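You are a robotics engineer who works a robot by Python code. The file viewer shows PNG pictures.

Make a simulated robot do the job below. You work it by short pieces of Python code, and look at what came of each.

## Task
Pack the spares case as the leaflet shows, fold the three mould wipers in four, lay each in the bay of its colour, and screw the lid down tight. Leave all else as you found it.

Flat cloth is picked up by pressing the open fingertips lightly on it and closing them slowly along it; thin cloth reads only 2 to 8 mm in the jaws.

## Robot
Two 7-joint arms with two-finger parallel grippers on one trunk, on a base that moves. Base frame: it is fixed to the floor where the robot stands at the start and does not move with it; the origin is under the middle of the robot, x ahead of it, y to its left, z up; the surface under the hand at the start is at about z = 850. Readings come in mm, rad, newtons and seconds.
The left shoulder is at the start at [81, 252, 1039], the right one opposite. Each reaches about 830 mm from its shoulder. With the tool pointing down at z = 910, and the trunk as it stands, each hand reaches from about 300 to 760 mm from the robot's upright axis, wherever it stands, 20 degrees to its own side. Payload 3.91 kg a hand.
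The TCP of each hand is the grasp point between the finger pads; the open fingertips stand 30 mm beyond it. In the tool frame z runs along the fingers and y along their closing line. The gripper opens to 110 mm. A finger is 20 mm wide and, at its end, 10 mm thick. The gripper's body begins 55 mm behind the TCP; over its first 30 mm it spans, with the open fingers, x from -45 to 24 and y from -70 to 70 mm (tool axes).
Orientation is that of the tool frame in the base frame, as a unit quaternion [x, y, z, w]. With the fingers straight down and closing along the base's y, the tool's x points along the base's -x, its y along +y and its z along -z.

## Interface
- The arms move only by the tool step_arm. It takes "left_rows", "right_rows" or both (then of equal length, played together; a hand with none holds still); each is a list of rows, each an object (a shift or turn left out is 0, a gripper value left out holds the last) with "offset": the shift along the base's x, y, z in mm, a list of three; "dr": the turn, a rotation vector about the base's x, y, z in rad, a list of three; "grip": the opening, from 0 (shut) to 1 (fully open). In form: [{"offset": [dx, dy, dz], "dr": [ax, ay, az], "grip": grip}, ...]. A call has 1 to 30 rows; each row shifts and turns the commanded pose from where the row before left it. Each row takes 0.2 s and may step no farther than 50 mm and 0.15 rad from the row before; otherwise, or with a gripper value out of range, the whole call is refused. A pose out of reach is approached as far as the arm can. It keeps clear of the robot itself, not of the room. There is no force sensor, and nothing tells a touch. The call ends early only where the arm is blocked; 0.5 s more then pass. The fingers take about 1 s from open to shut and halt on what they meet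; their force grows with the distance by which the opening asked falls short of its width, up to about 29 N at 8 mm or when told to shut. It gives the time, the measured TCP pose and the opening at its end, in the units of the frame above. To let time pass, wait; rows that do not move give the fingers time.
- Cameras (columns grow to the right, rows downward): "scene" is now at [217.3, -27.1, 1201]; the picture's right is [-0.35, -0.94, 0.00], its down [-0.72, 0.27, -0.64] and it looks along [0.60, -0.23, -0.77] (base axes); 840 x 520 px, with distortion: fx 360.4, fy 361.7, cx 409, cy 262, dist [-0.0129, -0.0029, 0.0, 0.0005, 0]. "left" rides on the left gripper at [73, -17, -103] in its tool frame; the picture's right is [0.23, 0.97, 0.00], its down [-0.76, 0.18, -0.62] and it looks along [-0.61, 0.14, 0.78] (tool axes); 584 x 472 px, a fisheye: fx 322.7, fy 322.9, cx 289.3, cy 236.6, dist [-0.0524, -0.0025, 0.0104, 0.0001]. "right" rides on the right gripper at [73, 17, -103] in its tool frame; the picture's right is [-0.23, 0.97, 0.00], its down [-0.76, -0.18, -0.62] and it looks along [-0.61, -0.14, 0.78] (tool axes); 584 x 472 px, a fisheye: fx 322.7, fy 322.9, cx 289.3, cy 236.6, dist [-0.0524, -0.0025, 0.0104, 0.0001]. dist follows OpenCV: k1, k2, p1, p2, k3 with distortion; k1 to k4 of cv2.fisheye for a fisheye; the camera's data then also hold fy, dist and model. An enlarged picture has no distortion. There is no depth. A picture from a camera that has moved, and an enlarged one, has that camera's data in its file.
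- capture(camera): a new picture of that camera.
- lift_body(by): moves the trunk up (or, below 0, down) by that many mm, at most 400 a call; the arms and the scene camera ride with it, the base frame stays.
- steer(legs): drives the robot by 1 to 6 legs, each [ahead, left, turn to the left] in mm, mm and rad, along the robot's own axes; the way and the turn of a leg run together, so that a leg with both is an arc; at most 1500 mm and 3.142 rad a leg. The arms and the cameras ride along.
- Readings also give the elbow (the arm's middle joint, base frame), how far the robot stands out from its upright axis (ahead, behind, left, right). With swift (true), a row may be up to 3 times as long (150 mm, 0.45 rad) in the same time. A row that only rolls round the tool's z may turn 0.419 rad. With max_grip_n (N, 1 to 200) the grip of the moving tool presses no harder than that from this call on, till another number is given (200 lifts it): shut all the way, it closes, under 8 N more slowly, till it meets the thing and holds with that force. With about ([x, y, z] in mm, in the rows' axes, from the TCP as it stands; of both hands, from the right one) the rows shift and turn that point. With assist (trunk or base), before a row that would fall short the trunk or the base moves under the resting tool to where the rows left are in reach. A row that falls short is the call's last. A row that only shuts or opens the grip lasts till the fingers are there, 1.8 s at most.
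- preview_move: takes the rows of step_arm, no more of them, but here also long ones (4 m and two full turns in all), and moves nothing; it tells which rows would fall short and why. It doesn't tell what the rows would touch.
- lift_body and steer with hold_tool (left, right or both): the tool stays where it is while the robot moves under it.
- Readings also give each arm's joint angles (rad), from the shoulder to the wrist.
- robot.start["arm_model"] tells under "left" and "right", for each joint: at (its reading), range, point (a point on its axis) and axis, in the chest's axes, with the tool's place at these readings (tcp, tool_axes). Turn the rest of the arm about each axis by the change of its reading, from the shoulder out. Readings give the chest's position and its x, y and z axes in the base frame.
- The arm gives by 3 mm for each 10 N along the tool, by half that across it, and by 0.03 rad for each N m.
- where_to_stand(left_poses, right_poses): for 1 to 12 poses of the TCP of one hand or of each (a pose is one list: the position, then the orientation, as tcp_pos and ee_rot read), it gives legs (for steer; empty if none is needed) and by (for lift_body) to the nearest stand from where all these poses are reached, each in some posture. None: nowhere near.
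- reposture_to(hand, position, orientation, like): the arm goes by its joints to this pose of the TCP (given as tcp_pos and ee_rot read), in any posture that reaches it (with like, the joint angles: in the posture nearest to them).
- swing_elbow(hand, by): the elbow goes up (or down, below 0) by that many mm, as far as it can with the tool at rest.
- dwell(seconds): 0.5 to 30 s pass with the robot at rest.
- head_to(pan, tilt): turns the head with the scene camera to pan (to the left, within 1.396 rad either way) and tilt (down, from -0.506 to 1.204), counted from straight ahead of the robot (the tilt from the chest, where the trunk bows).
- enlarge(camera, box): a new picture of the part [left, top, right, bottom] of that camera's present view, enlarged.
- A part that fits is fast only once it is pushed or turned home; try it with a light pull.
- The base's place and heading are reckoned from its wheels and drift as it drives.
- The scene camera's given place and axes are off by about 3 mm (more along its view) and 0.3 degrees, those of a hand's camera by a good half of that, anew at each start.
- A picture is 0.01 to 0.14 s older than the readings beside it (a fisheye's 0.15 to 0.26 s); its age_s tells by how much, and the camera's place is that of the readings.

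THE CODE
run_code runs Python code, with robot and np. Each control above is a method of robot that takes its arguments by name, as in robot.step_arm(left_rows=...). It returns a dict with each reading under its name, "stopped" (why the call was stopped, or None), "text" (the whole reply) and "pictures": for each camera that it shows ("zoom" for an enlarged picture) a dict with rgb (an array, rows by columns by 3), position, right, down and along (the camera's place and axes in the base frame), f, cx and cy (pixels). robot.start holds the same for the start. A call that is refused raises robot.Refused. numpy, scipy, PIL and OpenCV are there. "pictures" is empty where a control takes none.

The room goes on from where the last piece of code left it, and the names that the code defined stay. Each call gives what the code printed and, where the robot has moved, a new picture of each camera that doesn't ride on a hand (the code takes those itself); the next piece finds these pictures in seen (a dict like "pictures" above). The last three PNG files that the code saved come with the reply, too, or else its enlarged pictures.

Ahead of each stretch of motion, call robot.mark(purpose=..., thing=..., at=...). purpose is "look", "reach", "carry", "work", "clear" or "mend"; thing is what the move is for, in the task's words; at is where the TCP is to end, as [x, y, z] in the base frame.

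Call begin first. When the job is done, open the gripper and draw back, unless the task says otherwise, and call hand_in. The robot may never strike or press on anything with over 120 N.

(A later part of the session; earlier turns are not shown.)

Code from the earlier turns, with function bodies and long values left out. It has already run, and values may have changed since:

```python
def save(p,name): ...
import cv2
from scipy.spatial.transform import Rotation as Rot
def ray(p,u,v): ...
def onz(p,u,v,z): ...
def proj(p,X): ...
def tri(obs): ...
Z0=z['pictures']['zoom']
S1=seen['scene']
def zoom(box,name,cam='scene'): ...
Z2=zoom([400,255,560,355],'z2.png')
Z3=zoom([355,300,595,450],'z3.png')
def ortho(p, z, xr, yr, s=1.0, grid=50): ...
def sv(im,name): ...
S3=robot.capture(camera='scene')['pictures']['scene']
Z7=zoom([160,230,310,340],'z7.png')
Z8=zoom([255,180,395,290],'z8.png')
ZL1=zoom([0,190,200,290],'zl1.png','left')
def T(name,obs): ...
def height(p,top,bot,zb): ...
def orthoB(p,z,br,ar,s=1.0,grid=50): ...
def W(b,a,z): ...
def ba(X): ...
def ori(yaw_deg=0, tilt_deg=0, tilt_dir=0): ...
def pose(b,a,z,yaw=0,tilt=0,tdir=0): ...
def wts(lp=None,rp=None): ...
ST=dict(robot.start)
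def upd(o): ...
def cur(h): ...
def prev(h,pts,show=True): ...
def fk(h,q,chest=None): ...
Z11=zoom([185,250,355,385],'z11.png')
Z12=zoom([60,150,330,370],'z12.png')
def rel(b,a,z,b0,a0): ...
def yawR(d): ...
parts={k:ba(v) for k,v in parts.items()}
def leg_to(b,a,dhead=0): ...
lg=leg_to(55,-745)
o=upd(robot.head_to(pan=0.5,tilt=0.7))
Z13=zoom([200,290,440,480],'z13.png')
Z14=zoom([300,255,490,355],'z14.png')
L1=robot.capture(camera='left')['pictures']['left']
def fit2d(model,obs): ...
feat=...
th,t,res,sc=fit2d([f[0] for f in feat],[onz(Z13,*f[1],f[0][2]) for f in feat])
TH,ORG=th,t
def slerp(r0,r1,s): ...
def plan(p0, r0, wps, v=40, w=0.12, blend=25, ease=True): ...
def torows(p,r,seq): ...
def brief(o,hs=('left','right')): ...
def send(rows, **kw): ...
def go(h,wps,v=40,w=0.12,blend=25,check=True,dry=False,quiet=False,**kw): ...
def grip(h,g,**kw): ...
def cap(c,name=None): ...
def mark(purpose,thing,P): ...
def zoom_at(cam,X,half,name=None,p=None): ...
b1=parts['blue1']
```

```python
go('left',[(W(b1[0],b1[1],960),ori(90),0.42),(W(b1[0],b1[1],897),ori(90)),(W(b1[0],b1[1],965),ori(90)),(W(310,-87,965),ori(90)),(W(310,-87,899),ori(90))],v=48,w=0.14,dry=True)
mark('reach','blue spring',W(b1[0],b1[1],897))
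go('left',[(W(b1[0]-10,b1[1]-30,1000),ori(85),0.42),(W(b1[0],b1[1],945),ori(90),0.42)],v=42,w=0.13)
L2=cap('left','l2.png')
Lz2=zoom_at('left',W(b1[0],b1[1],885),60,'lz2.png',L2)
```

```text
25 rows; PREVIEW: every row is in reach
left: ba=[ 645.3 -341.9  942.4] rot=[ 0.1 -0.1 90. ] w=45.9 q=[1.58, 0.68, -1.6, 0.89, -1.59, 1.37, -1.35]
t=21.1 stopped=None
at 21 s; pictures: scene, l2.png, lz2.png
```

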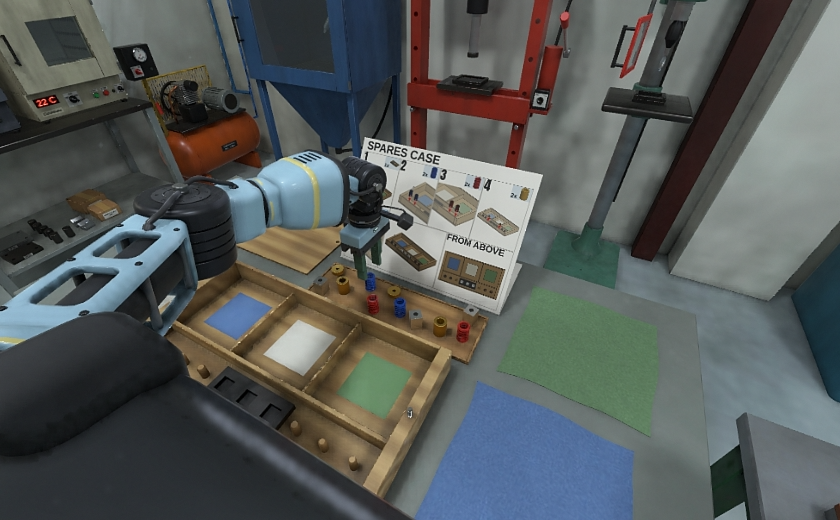

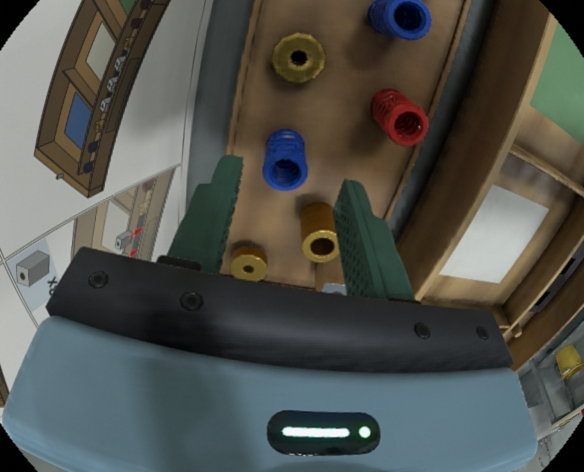

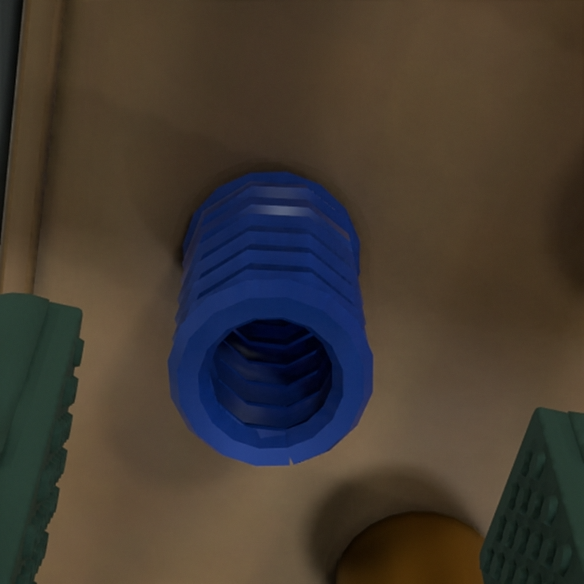

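```python
def circ(c,r,n=72):
    t=np.linspace(0,2*np.pi,n); return np.array(c)+np.c_[r*np.cos(t),r*np.sin(t),0*t]
def overlay(p,curves,name=None,col=(255,255,0),scale=1):
    im=np.ascontiguousarray(np.asarray(p['rgb']).astype(np.uint8))
    if scale!=1: im=cv2.resize(im,None,fx=scale,fy=scale,interpolation=cv2.INTER_CUBIC)
    for c in curves:
        uv=(proj(p,c)+0.5)*scale-0.5; cv2.polylines(im,[np.round(uv*16).astype(np.int32)],False,col,1,cv2.LINE_AA,4)
    if name: sv(im,name)
    return im
def fitcirc(p,px,z):
    Q=np.array([onz(p,u,v,z)[:2] for u,v in px]); A=np.c_[2*Q,np.ones(len(Q))]; s=np.linalg.lstsq(A,(Q**2).sum(1),rcond=None)[0]
    return np.r_[s[:2],z],np.sqrt(s[2]+s[0]**2+s[1]**2)
T('blue1',[(Lz2,271,371),(Z14,308,132)])
T('nut2',[(L2,298.5,57.5),(Z14,416,196)]);T('red1',[(L2,407.5,124.5),(Z14,321,229)]);T('blue2',[(L2,408,16),(Z14,441,244)]);T('bush1',[(L2,321,246),(Z14,189,149)]);T('nut1',[(L2,249,268),(Z14,165,98)])
c,r=fitcirc(Lz2,[(169,371),(373,371),(271,277),(271,465),(198,436),(346,434)],892); print('top',ba(c),r)
c2,r2=fitcirc(Lz2,[(182,252),(361,252),(271,171),(208,194),(334,194)],854); print('bot',ba(c2),r2)
c3,r3=fitcirc(Lz2,[(213,371),(333,373),(273,318),(273,428)],892); print('inner',ba(c3),r3)
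overlay(Lz2,[circ(c,r),circ(c2,r2),circ(np.r_[c[:2],854],r)],'ov.png')
print(ba(L2['position']))
```

```text
blue1 [ 698.7 -242.8  890.4] ba [ 648.  -337.9  890.4] [2.0, 2.0]
nut2 [ 714.9 -299.5  864.6] ba [ 654.8 -396.5  864.6] [2.0, 2.0]
red1 [ 650.9 -294.2  890.1] ba [ 592.6 -380.9  890.1] [1.8, 1.8]
blue2 [ 678.  -346.3  889.4] ba [ 610.9 -436.7  889.4] [1.4, 1.4]
bush1 [ 656.3 -199.6  886.2] ba [ 613.1 -288.4  886.2] [2.1, 2.1]
nut1 [ 689.5 -145.4  868.7] ba [ 654.7 -240.3  868.7] [1.6, 1.6]
top [ 647.7 -336.   892. ] 12.231539364983648
bot [ 647.7 -334.5  854. ] 12.661983992438792
inner [ 647.5 -336.1  892. ] 7.191124147581427
[ 663.1 -412.8 1046. ]
at 21 s; pictures: ov.png
```

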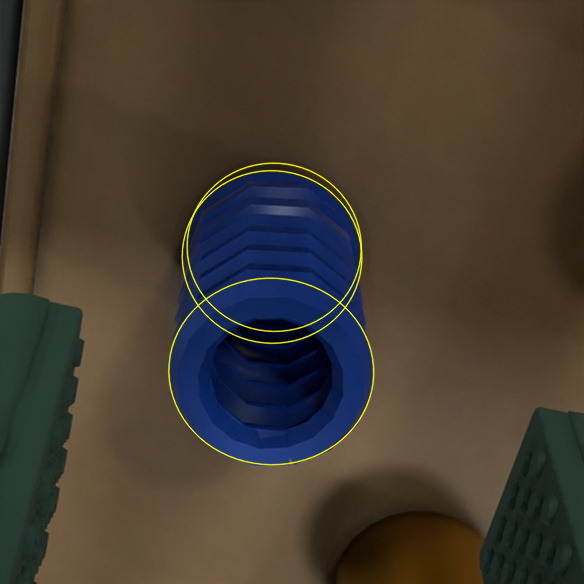

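```python
off=np.array([1.7,4.5,0])
for k in parts: parts[k]=parts[k]+off
b,a=647.7,-335.5
go('left',[(W(b,a,925),ori(90)),(W(b,a,896),ori(90))],v=[25,18])
grip('left',0.0)
Lg=zoom_at('left',W(b,a,880),70,'lg.png')
mark('carry','blue spring',W(310,-87,897))
go('left',[(W(b,a,975),ori(90)),(W(330,-100,975),ori(90)),(W(310,-87,935),ori(90))],v=[35,45,25],blend=30)
L3=cap('left','l3.png')
Lz3=zoom_at('left',W(310,-87,890),80,'lz3.png',L3)
```

```text
left: ba=[ 650.6 -334.9  897. ] rot=[-0.1  0.1 90.2] w=45.9 q=[1.5, 0.61, -1.59, 0.72, -1.58, 1.3, -1.44]
t=22.4 stopped=None
left: ba=[ 650.3 -334.6  897.5] rot=[-0.1  0.1 90.2] w=22.4 q=[1.5, 0.61, -1.59, 0.73, -1.58, 1.3, -1.43]
t=23.1 stopped=None
left: ba=[307.8 -85.7 936.9] rot=[ 0.  -0.3 89.8] w=22.4 q=[1.52, 1.78, -1.74, 1.64, -1.55, 1.15, -1.72]
t=26.3 stopped=None
at 26 s; pictures: scene, lg.png, l3.png, lz3.png
```

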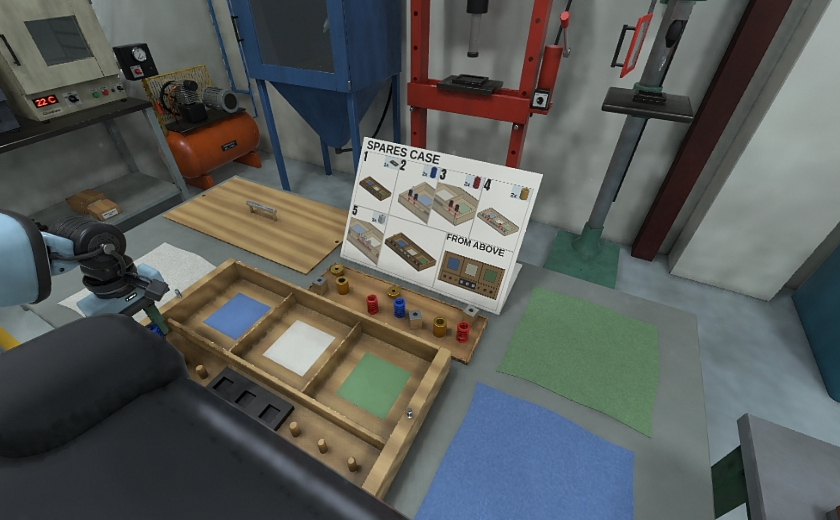

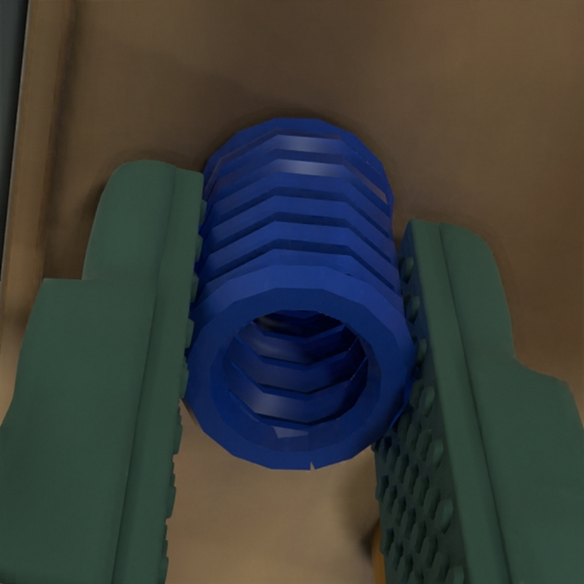

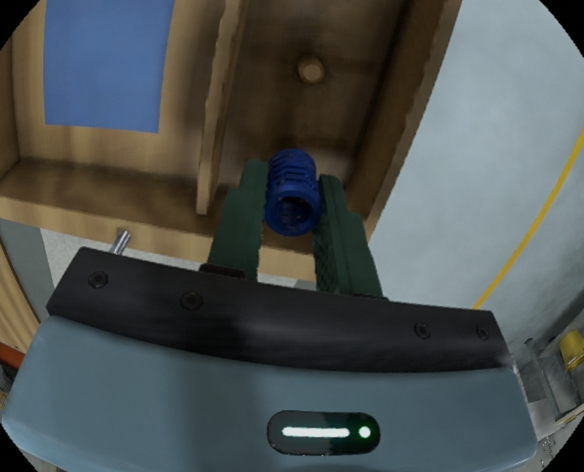

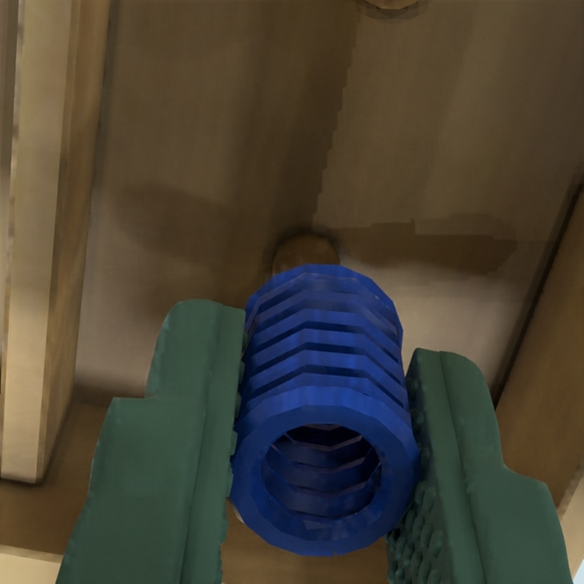

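```python
def tool(h='left'): 
    p,r=cur(h); return p,r
def intool(X,h='left'):
    p,r=cur(h); return r.inv().apply(np.array(X)-p)
def fromtool(x,h='left'):
    p,r=cur(h); return r.apply(np.array(x,float))+p
def boost(p,name,g=0.6,scale=1):
    im=(255*(np.asarray(p['rgb'])/255.)**g).astype(np.uint8)
    if scale!=1: im=cv2.resize(im,None,fx=scale,fy=scale,interpolation=cv2.INTER_CUBIC)
    sv(im,name)
Pz=zoom_at('left',W(310,-142,870),40,None,L3); boost(Pz,'pz.png')
Pz1=zoom_at('left',W(310,-87,870),40,None,L3); boost(Pz1,'pz1.png')
zt=cur('left')[0][2]-7.5
c,r=fitcirc(Lz3,[(230,472),(420,472),(325,386),(325,556),(257,529),(393,532)],zt); print('top',ba(c),r,intool(c))
c3,r3=fitcirc(Lz3,[(263,472),(381,474),(322,423),(322,529)],zt); print('inner',ba(c3),r3,intool(c3))
c2,r2=fitcirc(Lz3,[(245,325),(403,335),(325,264),(270,280),(380,286)],zt-35); print('bot',ba(c2),r2,intool(c2))
```

```text
top [305.4 -85.9 929.4] 12.41504478582534 [0.2 2.4 7.5]
inner [305.8 -85.5 929.4] 7.77380857041154 [-0.2  2.   7.5]
bot [305.9 -87.  894.4] 12.058551808450181 [ 1.4  2.1 42.5]
at 26 s; pictures: pz.png, pz1.png
```

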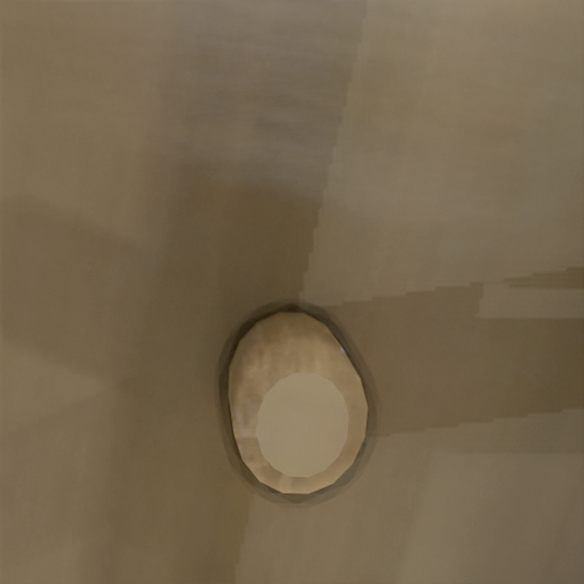

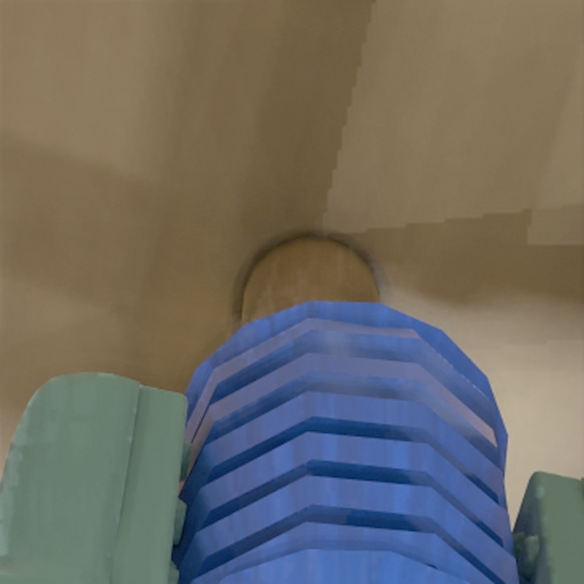

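```python
c,r=fitcirc(Pz,[(257,425),(349,425),(303,373),(303,477)],881); print('peg2 top',ba(c),r)
c,r=fitcirc(Pz,[(236,440),(368,415),(300,494),(255,476),(350,473)],877); print('peg2 shoulder',ba(c),r)
c,r=fitcirc(Pz,[(229,378),(292,311),(248,331),(333,329)],856); print('peg2 base',ba(c),r)
c,r=fitcirc(Pz1,[(243,305),(312,237),(379,300),(262,257),(360,258)],856); print('peg1 base',ba(c),r)
print(ba(L3['position']))
zz=zoom_at('left',W(444,-135,856),110,'zz.png',L3)
```

```text
peg2 top [ 307.4 -136.1  881. ] 4.189497235082033
peg2 shoulder [ 307.2 -135.9  877. ] 6.245389614910013
peg2 base [ 307.3 -136.2  856. ] 6.337976212549701
peg1 base [307.6 -82.  856. ] 6.117870255643464
[ 323.5 -158.  1038.7]
at 26 s; pictures: zz.png
```

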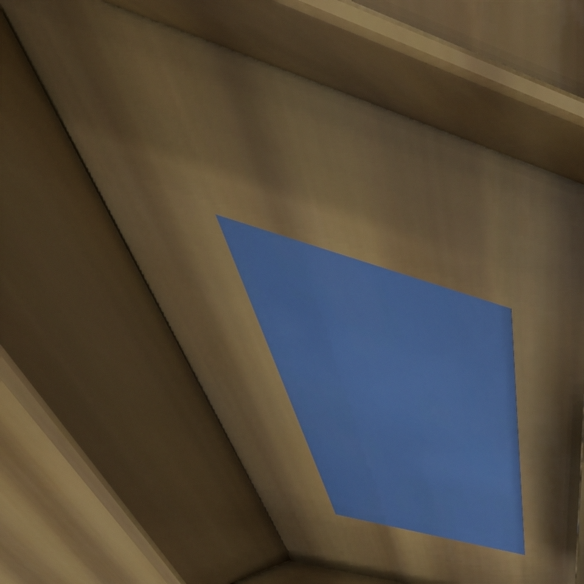

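```python
tb,ta=309.7,-81.3
go('left',[(W(tb,ta,926),ori(90))],v=12,check=False)
p=ba(cur('left')[0]); print('resid',p[:2]-[tb,ta])
if np.linalg.norm(p[:2]-[tb,ta])<1.8:
    go('left',[(W(tb,ta,920),ori(90)),(W(tb,ta,896.5),ori(90))],v=[6,12],blend=0,check=False)
Lz4=zoom_at('left',W(tb,ta,880),70); boost(Lz4,'lz4.png',0.7)
```

```text
left: ba=[308.8 -81.4 926.6] rot=[ 0.  -0.3 90.2] w=22.4 q=[1.51, 1.76, -1.76, 1.61, -1.54, 1.12, -1.72]
t=27.0 stopped=None
resid [-0.9 -0.1]
left: ba=[309.4 -81.9 898.7] rot=[-0.   0.1 89.8] w=22.4 q=[1.47, 1.71, -1.8, 1.56, -1.51, 1.04, -1.74]
t=28.3 stopped=None
at 28 s; pictures: scene, lz4.png
```

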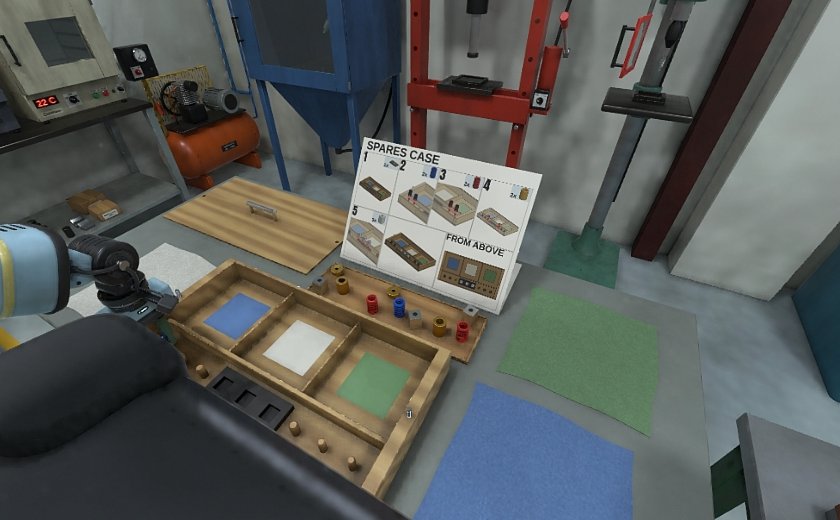

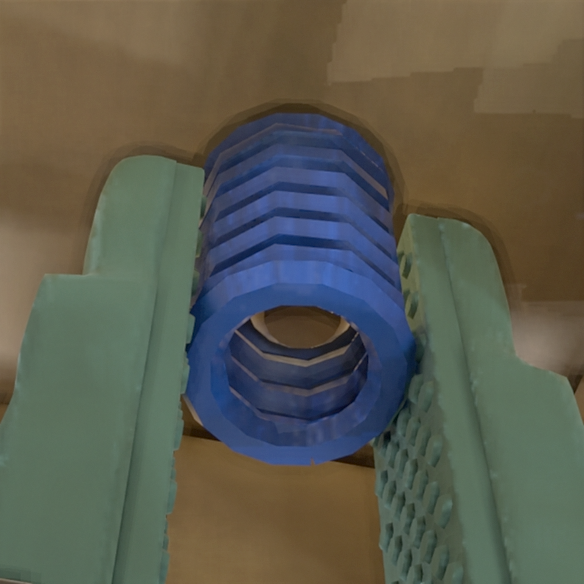

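```python
mark('work','blue spring',W(tb,ta,898))
def dz(h,steps,**kw):
    o=send({h:[{'offset':[0,0,float(s)]} for s in steps]},**kw); brief(o,(h,)); return o
dz('left',[-2,-2,0])
Lp=zoom_at('left',W(tb,ta,880),70); boost(Lp,'lp.png',0.7)
dz('left',[3,3])
dz('left',[0,0,2,2],max_grip_n=5)
Lq=zoom_at('left',W(tb,ta,880),70); boost(Lq,'lq.png',0.7)
Sq=zoom_at('scene',W(tb,ta,880),45,'sq.png')
```

```text
left: ba=[309.4 -81.8 898.6] rot=[ 0.1  0.4 90. ] w=22.4 q=[1.46, 1.71, -1.8, 1.55, -1.51, 1.04, -1.74]
t=28.9 stopped=None
left: ba=[309.5 -81.7 898.7] rot=[-0.   0.5 89.8] w=22.4 q=[1.46, 1.71, -1.8, 1.56, -1.51, 1.05, -1.74]
t=29.6 stopped=None
left: ba=[309.6 -81.6 898.7] rot=[ 0.2  0.7 89.8] w=23.1 q=[1.46, 1.71, -1.8, 1.56, -1.51, 1.05, -1.74]
t=30.6 stopped=None
at 31 s; pictures: scene, lp.png, lq.png, sq.png
```

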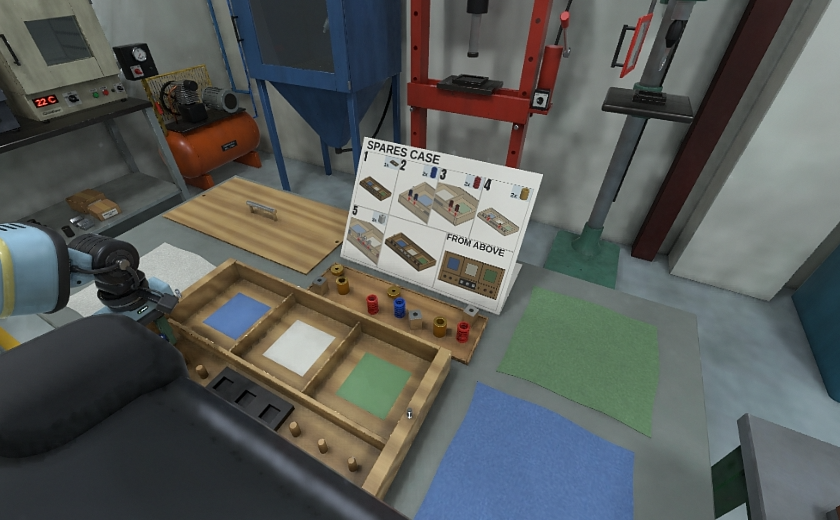

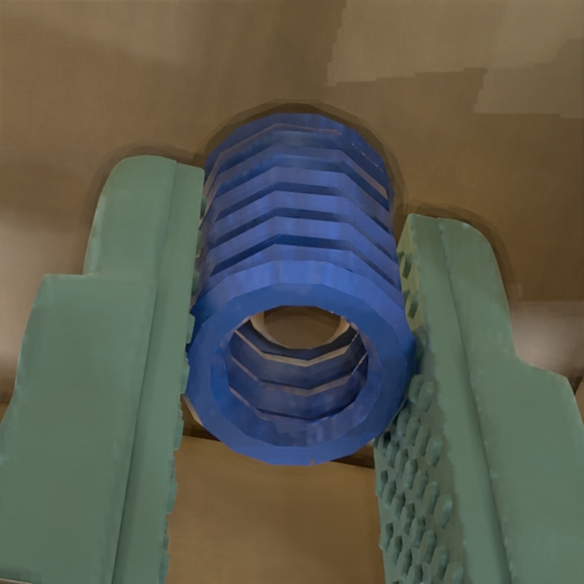

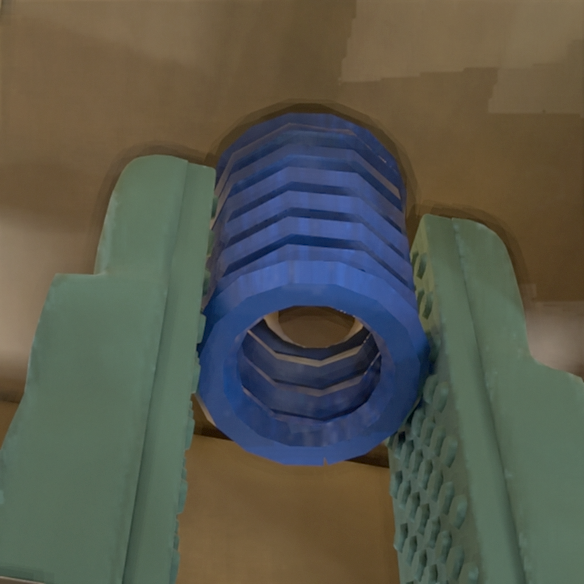

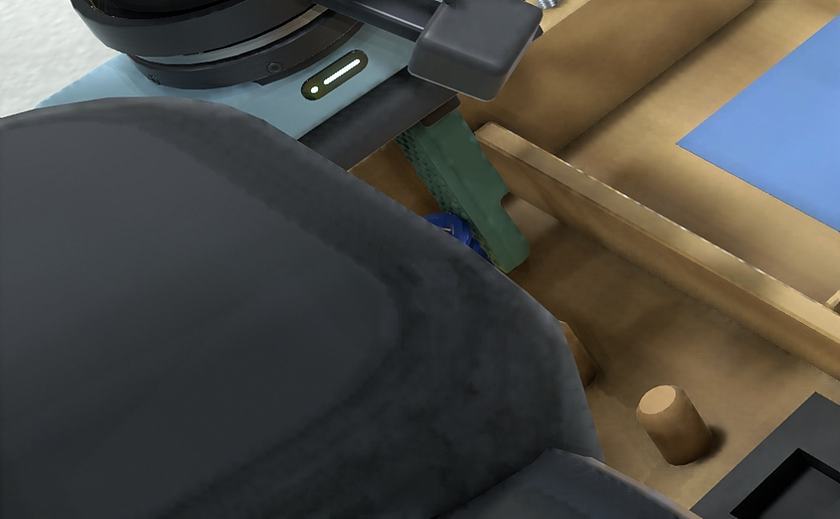

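```python
def release_to(h,thing,g,nxt,name_next,yaw=90,up=962,hover=940,hy=None):
    p=ba(cur(h)[0]); r=cur(h)[1]
    mark('clear',thing,W(p[0],p[1],up))
    send({h:[{'grip':g}]},max_grip_n=200)
    mark('reach',name_next,W(nxt[0],nxt[1],897))
    go(h,[(W(p[0],p[1],up),r,g),(W(nxt[0],nxt[1],up),ori(yaw),0.42),(W(nxt[0],nxt[1],hover),ori(yaw),0.42)],v=[35,46,25],w=0.13,blend=25)
for k,px in dict(blue2=(408,16),red1=(407.5,124.5)).items(): print(k,ba(onz(L2,*px,890)),parts[k])
print('bush1',ba(onz(L2,321,246,887)),parts['bush1'])
release_to('left','blue spring',0.38,parts['blue2'],'blue spring',up=960,hover=938)
L4=cap('left','l4.png')
Lz=zoom_at('left',W(*parts['blue2'][:2],885),60,None,L4); boost(Lz,'lz.png',0.7)
```

```text
blue2 [ 610.4 -435.4  890. ] [ 611.  -434.7  892. ]
red1 [ 591.7 -379.1  890. ] [ 592.8 -379.5  892. ]
bush1 [ 613.1 -286.4  887. ] [ 612.2 -287.8  888. ]
left: ba=[ 611.1 -435.3  938.7] rot=[-0.2 -0.3 90.5] w=46.2 q=[1.58, 0.7, -1.63, 1.24, -1.65, 1.35, -1.0]
t=34.4 stopped=None
at 34 s; pictures: scene, l4.png, lz.png
```

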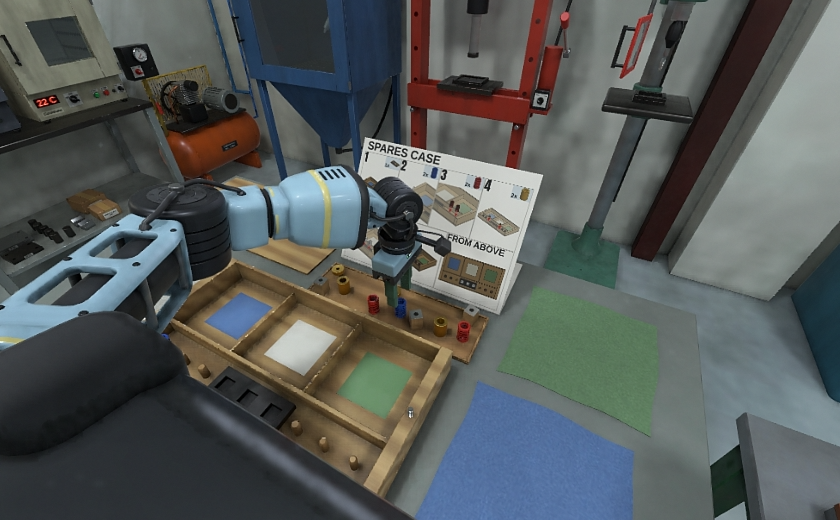

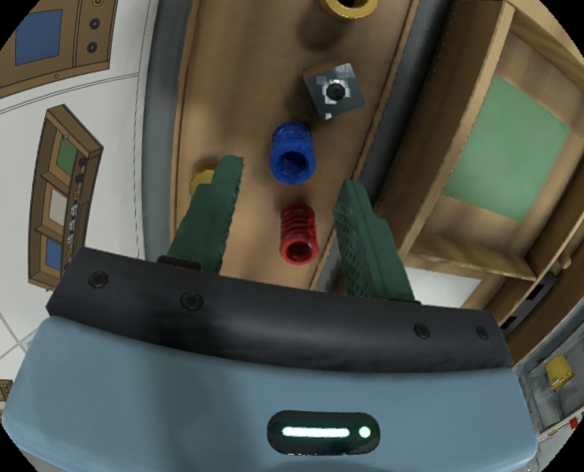

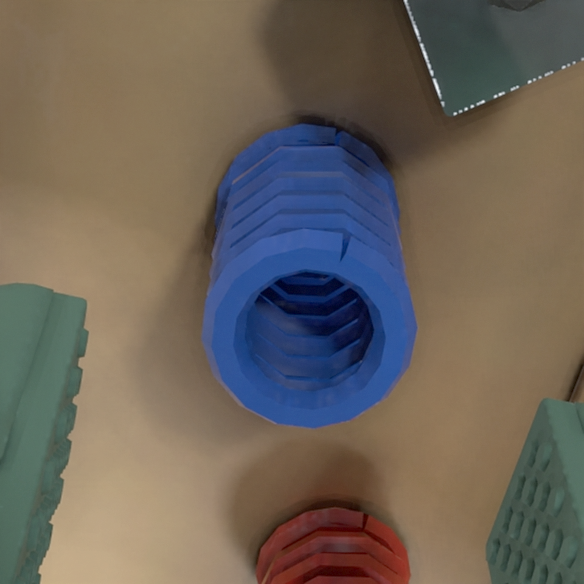

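```python
c,r=fitcirc(Lz,[(203,327),(417,327),(310,229),(310,428)],890); cb=ba(c); print(cb,r)
print('red1',ba(onz(L4,298.5,249,890)),'block2',ba(onz(L4,335.5,92,887)))
BIAS=2.3
def pick_carry(thing,cb,tgt,zg=897,yaw=90,zc=968,zh=935,yaw2=90):
    mark('reach',thing,W(cb[0]+BIAS,cb[1],zg))
    go('left',[(W(cb[0]+BIAS,cb[1],zg+22),ori(yaw)),(W(cb[0]+BIAS,cb[1],zg),ori(yaw))],v=[22,16],quiet=True)
    grip('left',0.0)
    pg=ba(cur('left')[0])
    if ST['left_width']<18: raise RuntimeError('no part in hand')
    mark('carry',thing,W(tgt[0],tgt[1],zg+1))
    go('left',[(W(pg[0],pg[1],zc+5),ori(yaw)),(W(tgt[0]+10,tgt[1],zc+5),ori(yaw2)),(W(tgt[0],tgt[1],zh),ori(yaw2))],v=[35,46,22],blend=25)
    return pg
pg=pick_carry('blue spring',cb,(309.6,-136.3),zh=932)
L5=cap('left'); boost(L5,'l5.png',0.7)
Lz=zoom_at('left',W(308,-136,885),75,None,L5); boost(Lz,'lz.png',0.7)
Pz=zoom_at('left',W(308,-191,870),45,None,L5); boost(Pz,'pz.png',0.7)
```

```text
[ 609.4 -435.2  890. ] 12.392241244528366
red1 [ 592.1 -380.1  890. ] block2 [ 598.8 -478.   887. ]
left: ba=[ 610.3 -435.7  897.4] rot=[-0.3  0.1 90. ] w=24.3 q=[1.51, 0.66, -1.64, 1.18, -1.66, 1.29, -1.03]
t=36.1 stopped=None
left: ba=[ 309.3 -134.6  929.7] rot=[ 0.4 -0.1 89.9] w=24.3 q=[1.56, 1.79, -1.79, 1.81, -1.63, 1.15, -1.54]
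t=39.6 stopped=None
at 40 s; pictures: scene, l5.png, lz.png, pz.png
```

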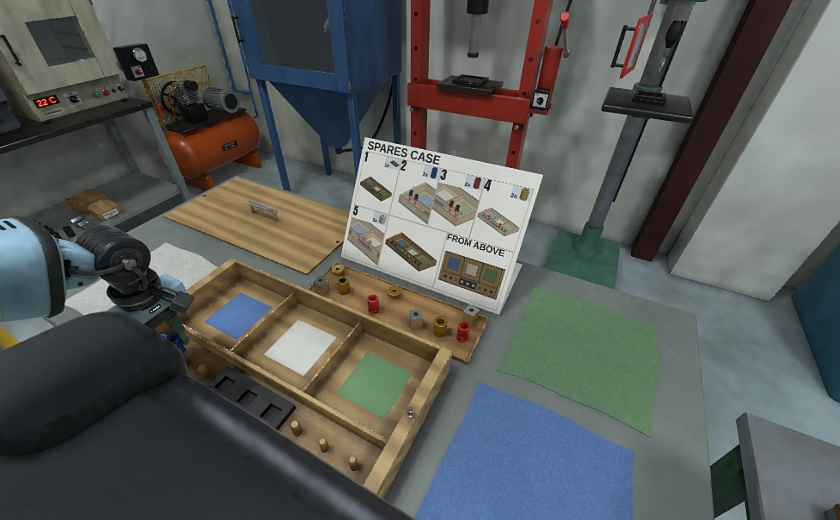

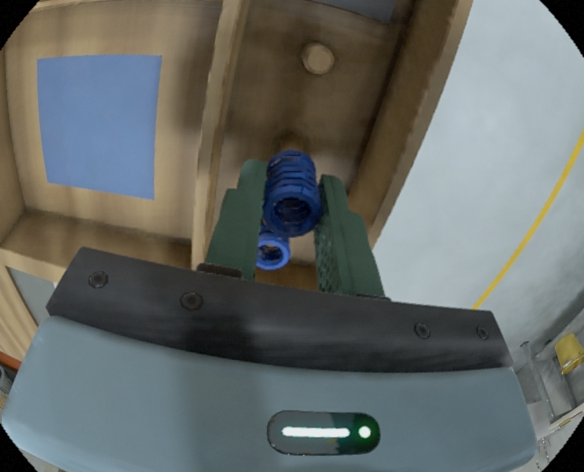

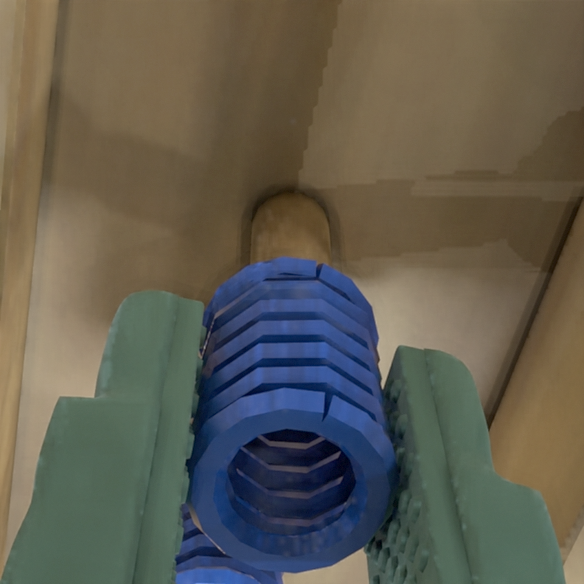

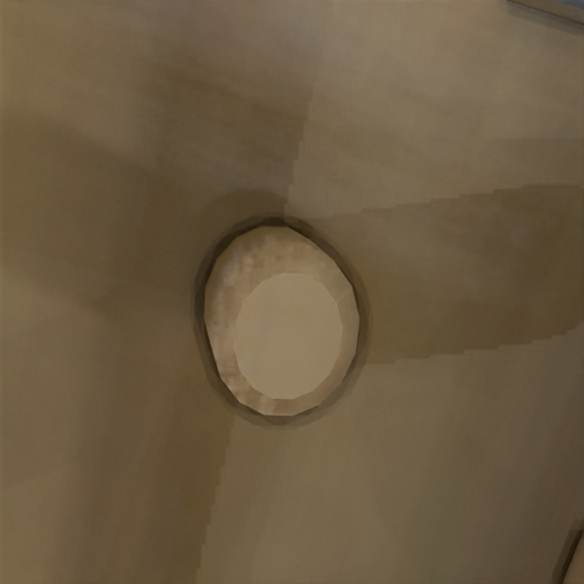

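```python
zt=cur('left')[0][2]-7.4
c,r=fitcirc(Lz,[(187,481),(397,481),(292,389),(292,574)],zt); print('top',ba(c),r,intool(c))
c2,r2=fitcirc(Lz,[(203,322),(378,338),(292,257),(230,280),(352,284)],zt-35); print('bot',ba(c2),r2,intool(c2))
c3,r3=fitcirc(Pz,[(234,336),(343,336),(289,272),(289,399)],881); print('peg3',ba(c3),r3)
c4,r4=fitcirc(Lz,[(251,232),(331,232),(291,192),(263,204),(319,204)],856); print('peg2 base',ba(c4),r4)
def seat(thing,tb,ta,zc,yaw=90,zpre=None,tol=1.5,h='left',press=6.0,pull=2.5):
    zpre=zpre or zc+27.5
    mark('work',thing,W(tb,ta,zc))
    for i in range(3):
        p=ba(cur(h)[0]); e=np.linalg.norm(p[:2]-[tb,ta])
        if e<tol: break
        go(h,[(W(tb,ta,min(p[2],zpre) if i==0 else p[2]),ori(yaw))],v=10,check=False)
    p=ba(cur(h)[0])
    go(h,[(W(tb,ta,p[2]-8),ori(yaw)),(W(tb,ta,zc-1),ori(yaw))],v=[6,12],blend=0,check=False)
    z1=cur(h)[0][2]
    if z1>zc+2.5: print('NOT DOWN',z1); return False
    dz(h,[-(press-1)/2,-(press-1)/2,0]); z2=cur(h)[0][2]
    dz(h,[press/2,press/2,pull,0],max_grip_n=8); z3=cur(h)[0][2]
    print('seated z',z1,z2,'after pull',z3,'HELD' if z3-z2<1.0 else 'FREE')
    return z3-z2<1.0
```

```text
top [ 307.4 -132.5  922.3] 12.99924968787819 [-2.   1.9  7.4]
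bot [ 307.7 -133.5  887.3] 12.627953706111343 [-0.9  1.4 42.4]
peg3 [ 308.2 -192.4  881. ] 5.3161118666586855
peg2 base [ 308.1 -137.   856. ] 6.508090519866406
at 40 s; pictures: none, as the robot has not moved
```

```python
ok=seat('blue spring',309.8,-137.9,898.6)
Lz=zoom_at('left',W(308,-136,880),75); boost(Lz,'lz.png',0.7)
```

```text
left: ba=[ 310.9 -140.2  926.6] rot=[-0.3  0.1 89.8] w=24.3 q=[1.55, 1.78, -1.8, 1.81, -1.63, 1.14, -1.53]
t=40.1 stopped=None
left: ba=[ 308.7 -135.5  927.5] rot=[ 0.1  0.  89.9] w=24.3 q=[1.55, 1.78, -1.8, 1.81, -1.64, 1.14, -1.53]
t=40.6 stopped=None
left: ba=[ 309.8 -138.7  927. ] rot=[ 0.3  0.  89.9] w=24.3 q=[1.55, 1.78, -1.8, 1.81, -1.64, 1.14, -1.52]
t=41.1 stopped=None
left: ba=[ 311.8 -137.9  899. ] rot=[-0.4 -0.  90.4] w=24.3 q=[1.5, 1.74, -1.85, 1.76, -1.63, 1.04, -1.52]
t=42.5 stopped=None
left: ba=[ 311.8 -137.9  899. ] rot=[-0.3  0.1 90.4] w=24.3 q=[1.5, 1.74, -1.84, 1.76, -1.63, 1.04, -1.52]
t=43.1 stopped=None
left: ba=[ 309.9 -137.6  901.8] rot=[-0.3  0.1 90.4] w=24.8 q=[1.5, 1.74, -1.83, 1.77, -1.63, 1.05, -1.52]
t=44.0 stopped=None
seated z 899.0 899.0 after pull 901.8 FREE
at 44 s; pictures: scene, lz.png
```

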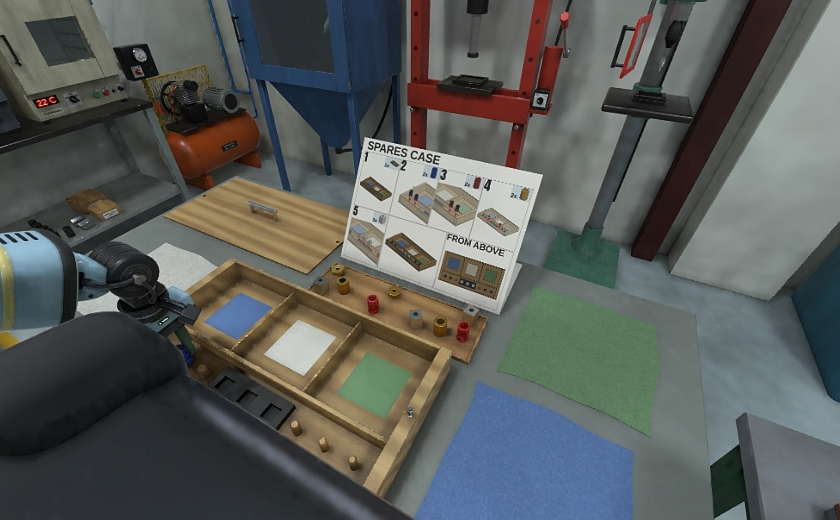

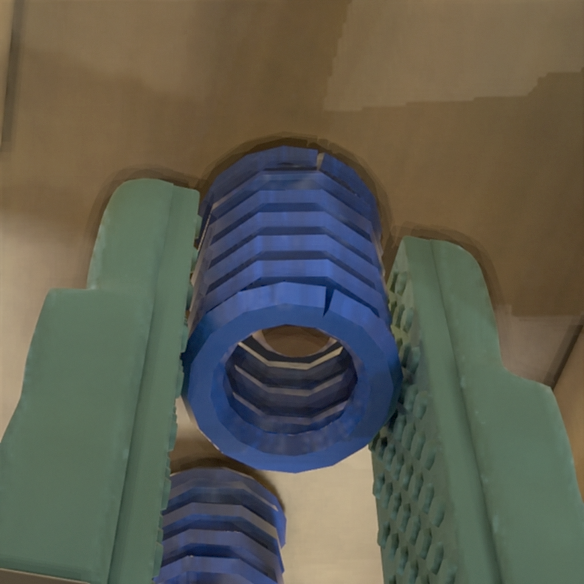

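```python
# track the commanded pose; the arm lands about 1 mm off anew at each call
CMD={'left':[W(310.4,-138.0,901.4),Rot.from_rotvec(np.radians([0.2,0,-0.25]))*cur('left')[1]],'right':list(cur('right'))}
RES={'left':[],'right':[]}
def resync(h): CMD[h]=list(cur(h)); RES[h]=[]
def send(rows,**kw):
    n=max(len(v) for v in rows.values()); o=None
    for h in rows: rows[h]=rows[h]+[{'offset':[0,0,0]}]*(n-len(rows[h]))
    for i in range(0,n,30):
        o=upd(robot.step_arm(**{h+'_rows':v[i:i+30] for h,v in rows.items()},**kw))
        for h,v in rows.items():
            for row in v[i:i+30]:
                CMD[h][0]=CMD[h][0]+np.array(row.get('offset',[0,0,0])); CMD[h][1]=Rot.from_rotvec(row.get('dr',[0,0,0]))*CMD[h][1]
        if o.get('stopped'):
            print('STOPPED',o['text'])
            for h in rows: resync(h)
            break
    return o
def learn(h):
    p,r=cur(h); e=np.r_[p-CMD[h][0],(r*CMD[h][1].inv()).as_rotvec()]
    RES[h].append(1); n=len(RES[h]); k=1.0 if np.linalg.norm(e[:3])>5 else max(1/(n+1.),0.12)
    CMD[h][0]=CMD[h][0]+k*e[:3]; CMD[h][1]=Rot.from_rotvec(k*e[3:])*CMD[h][1]
def brief(o,hs=('left','right')):
    s=''
    for h in hs:
        p,r=cur(h); e=(r*ori(0).inv()).as_rotvec()
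        s+=f"{h}: ba={ba(p)} err={ba(p)-ba(CMD[h][0])} rot={np.degrees(e)} w={ST[h+'_width']} q={np.round(ST[h+'_joint angles'],2).tolist()} "
    print(s+f"t={ST['time_s']}"+(f" stopped={o.get('stopped')}" if o.get('stopped') else ''))
def go(h,wps,v=40,w=0.12,blend=25,check=True,dry=False,quiet=False,free=True,**kw):
    p,r=CMD[h]; rows=torows(p,r,plan(p,r,wps,v,w,blend))
    if check or dry:
        pv=robot.preview_move(**{h+'_rows':rows[:30]})
        if dry or 'every row is in reach' not in pv['text']:
            print(len(rows),'rows; PREVIEW:',pv['text'])
            if dry: return None
            raise RuntimeError('not in reach')
    o=send({h:rows},**kw)
    if not quiet: brief(o,(h,))
    if free: learn(h)
    return o
RES['left']=[1,1,1]
tb,ta=309.8,-137.9
mark('mend','blue spring',W(tb,ta,898))
go('left',[(W(tb,ta,927),ori(90),0.0)],v=15,check=False,max_grip_n=200)
go('left',[(W(tb,ta,919),ori(90)),(W(tb,ta,899),ori(90)),(W(tb,ta,889),ori(90))],v=[6,12,4],blend=0,check=False,free=False)
La=zoom_at('left',W(308,-136,880),75); boost(La,'la.png',0.7)
go('left',[(W(tb,ta,898.5),ori(90))],v=5,check=False,free=False)
send({'left':[{'grip':0.0},{'offset':[0,0,0]}]},max_grip_n=3)
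dz('left',[2,2,2,0])
Lb=zoom_at('left',W(308,-136,880),75); boost(Lb,'lb.png',0.7)
```

```text
left: ba=[ 309.  -137.1  926.9] err=[-0.8  0.8 -0.1] rot=[-0.4 -0.  90.4] w=23.8 q=[1.52, 1.78, -1.77, 1.81, -1.62, 1.13, -1.53] t=45.0
left: ba=[ 310.8 -137.7  898.8] err=[1.  0.2 9.8] rot=[-0.2 -0.3 90.1] w=24.0 q=[1.47, 1.74, -1.82, 1.76, -1.62, 1.03, -1.53] t=46.6
left: ba=[ 310.7 -138.6  900.3] err=[ 0.9 -0.7  1.8] rot=[-0.4 -0.  89.9] w=24.1 q=[1.53, 1.75, -1.86, 1.77, -1.64, 1.05, -1.53] t=47.7
left: ba=[ 309.7 -137.5  905.6] err=[-0.1  0.4  1.1] rot=[-0.2 -0.1 89.9] w=24.8 q=[1.54, 1.76, -1.85, 1.78, -1.64, 1.07, -1.53] t=49.2
at 49 s; pictures: scene, la.png, lb.png
```

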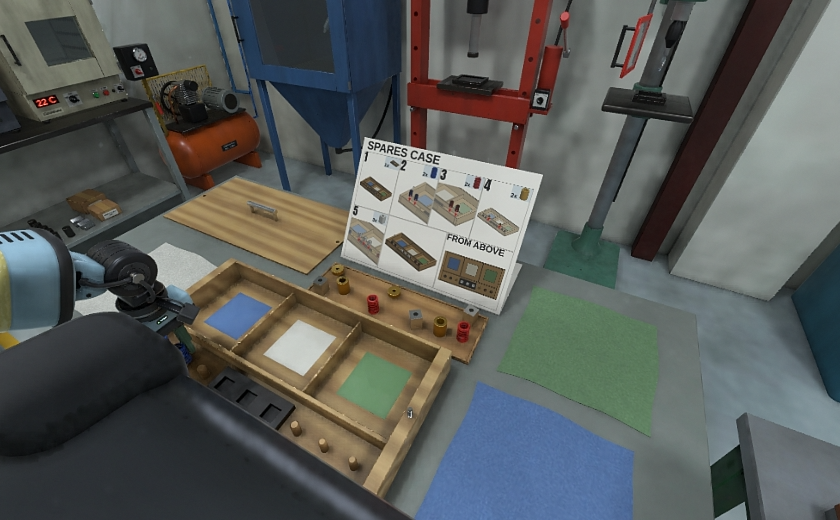

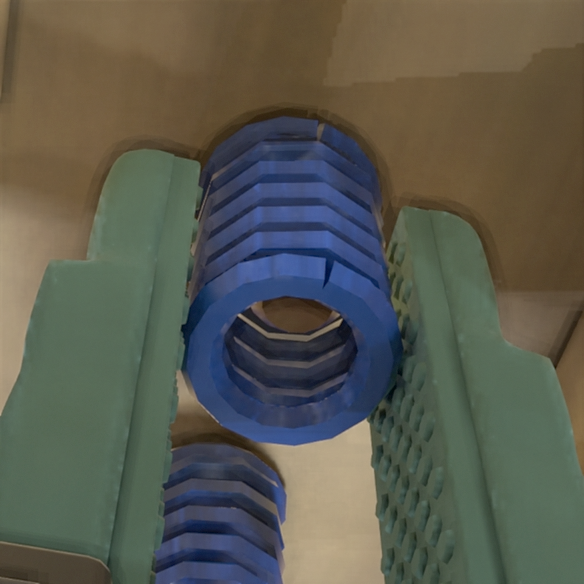

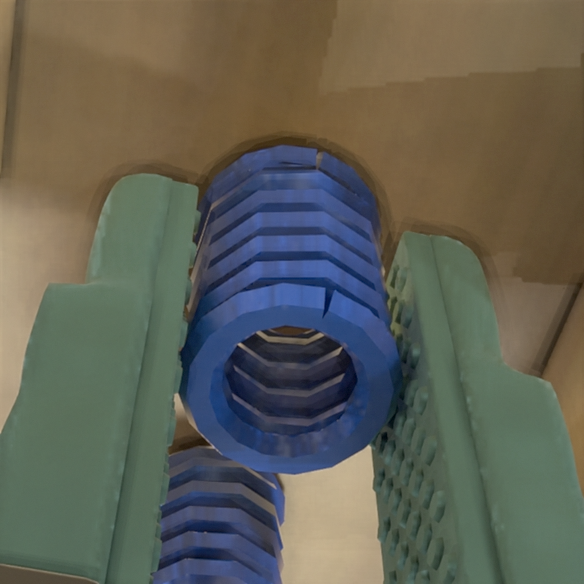

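```python
mark('work','blue spring',W(tb,ta,898))
go('left',[(W(tb-0.3,ta,898),ori(90),0.0),(W(tb-0.3,ta,891),ori(90),0.0)],v=[4,4],blend=0,check=False,free=False,max_grip_n=200)
def release_to(h,thing,g,nxt,name_next,yaw=90,up=960,hover=938,zrel=None,g2=0.42):
    p=ba(CMD[h][0]); r=CMD[h][1]; zm=cur(h)[0][2]
    mark('clear',thing,W(p[0],p[1],up))
    send({h:[{'offset':[0,0,float(np.clip(zm-1.5-p[2],-20,20))]},{'grip':g}]},max_grip_n=200)
    mark('reach',name_next,W(nxt[0],nxt[1],897))
    go(h,[(W(p[0],p[1],up),r,g),(W(nxt[0],nxt[1],up),ori(yaw),g2),(W(nxt[0],nxt[1],hover),ori(yaw),g2)],v=[35,46,25],w=0.13,blend=25)
release_to('left','blue spring',0.38,(592+BIAS,-379.6),'red spring')
L4=cap('left','l4.png')
Lz=zoom_at('left',W(592,-379.6,885),60,None,L4); boost(Lz,'lz.png',0.7)
```

```text
left: ba=[ 309.7 -137.3  896.6] err=[0.2 0.6 5.6] rot=[-0.4 -0.2 90. ] w=24.2 q=[1.52, 1.74, -1.86, 1.76, -1.63, 1.04, -1.53] t=50.4
left: ba=[ 594.5 -379.5  939.5] err=[0.2 0.1 1.5] rot=[-0.1 -0.1 90. ] w=46.3 q=[1.6, 0.83, -1.65, 1.29, -1.63, 1.34, -1.08] t=54.0
at 54 s; pictures: scene, l4.png, lz.png
```

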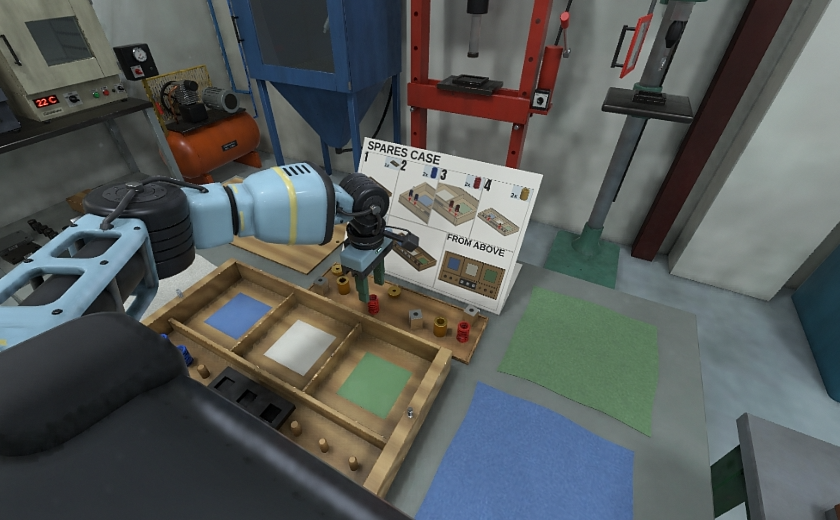

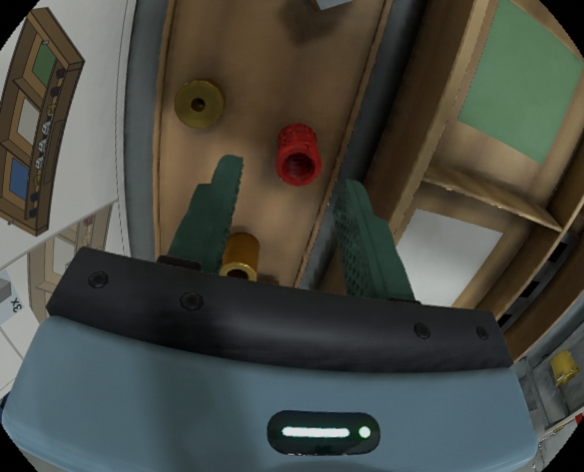

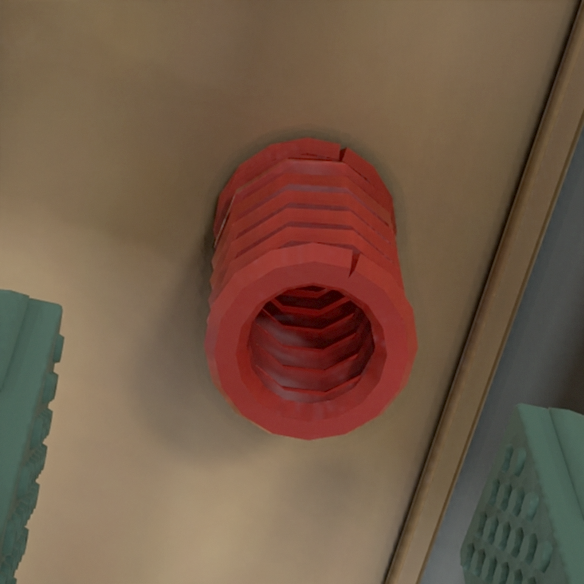

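```python
c,r=fitcirc(Lz,[(205,341),(416,341),(311,242),(311,440)],890); cb=ba(c); print(cb,r)
def pick_carry(thing,cb,tgt,zg=897,yaw=90,zc=970,zh=932,yaw2=90,bias=None):
    mark('reach',thing,W(cb[0],cb[1],zg))
    bv=BIAS*np.array([np.sin(np.radians(yaw)),-np.cos(np.radians(yaw))]); pb,pa=cb[0]+bv[0],cb[1]+bv[1]
    go('left',[(W(pb,pa,zg+22),ori(yaw)),(W(pb,pa,zg),ori(yaw))],v=[22,16],quiet=True)
    grip('left',0.0)
    pg=ba(cur('left')[0])
    if ST['left_width']<18: raise RuntimeError('no part in hand')
    mark('carry',thing,W(tgt[0],tgt[1],zg+1))
    am=pa+(tgt[1]-pa)*0.35
    go('left',[(W(pb,pa,zc),ori(yaw)),(W(490,am,zc),slerp(ori(yaw),ori(yaw2),0.4)),(W(tgt[0]+20,tgt[1],zh+17),ori(yaw2)),(W(tgt[0],tgt[1],zh),ori(yaw2))],v=[35,46,46,18],blend=22)
    return pg
pg=pick_carry('red spring',cb,(310,-467))
L5=cap('left'); boost(L5,'l5.png',0.7)
Lz=zoom_at('left',W(308,-467,885),75,None,L5); boost(Lz,'lz.png',0.7)
Pz=zoom_at('left',W(308,-522,870),45,None,L5); boost(Pz,'pz.png',0.7)
```

```text
[ 589.7 -378.5  890. ] 12.515095680151095
left: ba=[ 591.8 -377.4  897.9] err=[-0.2  1.   0.8] rot=[-0.1 -0.3 90. ] w=23.6 q=[1.54, 0.8, -1.69, 1.25, -1.63, 1.25, -1.1] t=55.9
left: ba=[ 308.1 -466.5  931.8] err=[-1.9  0.5 -0.2] rot=[-0.1  0.1 90.1] w=23.8 q=[1.48, 1.23, -1.79, 2.47, -2.02, 1.35, -0.26] t=58.6
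at 59 s; pictures: scene, l5.png, lz.png, pz.png
```

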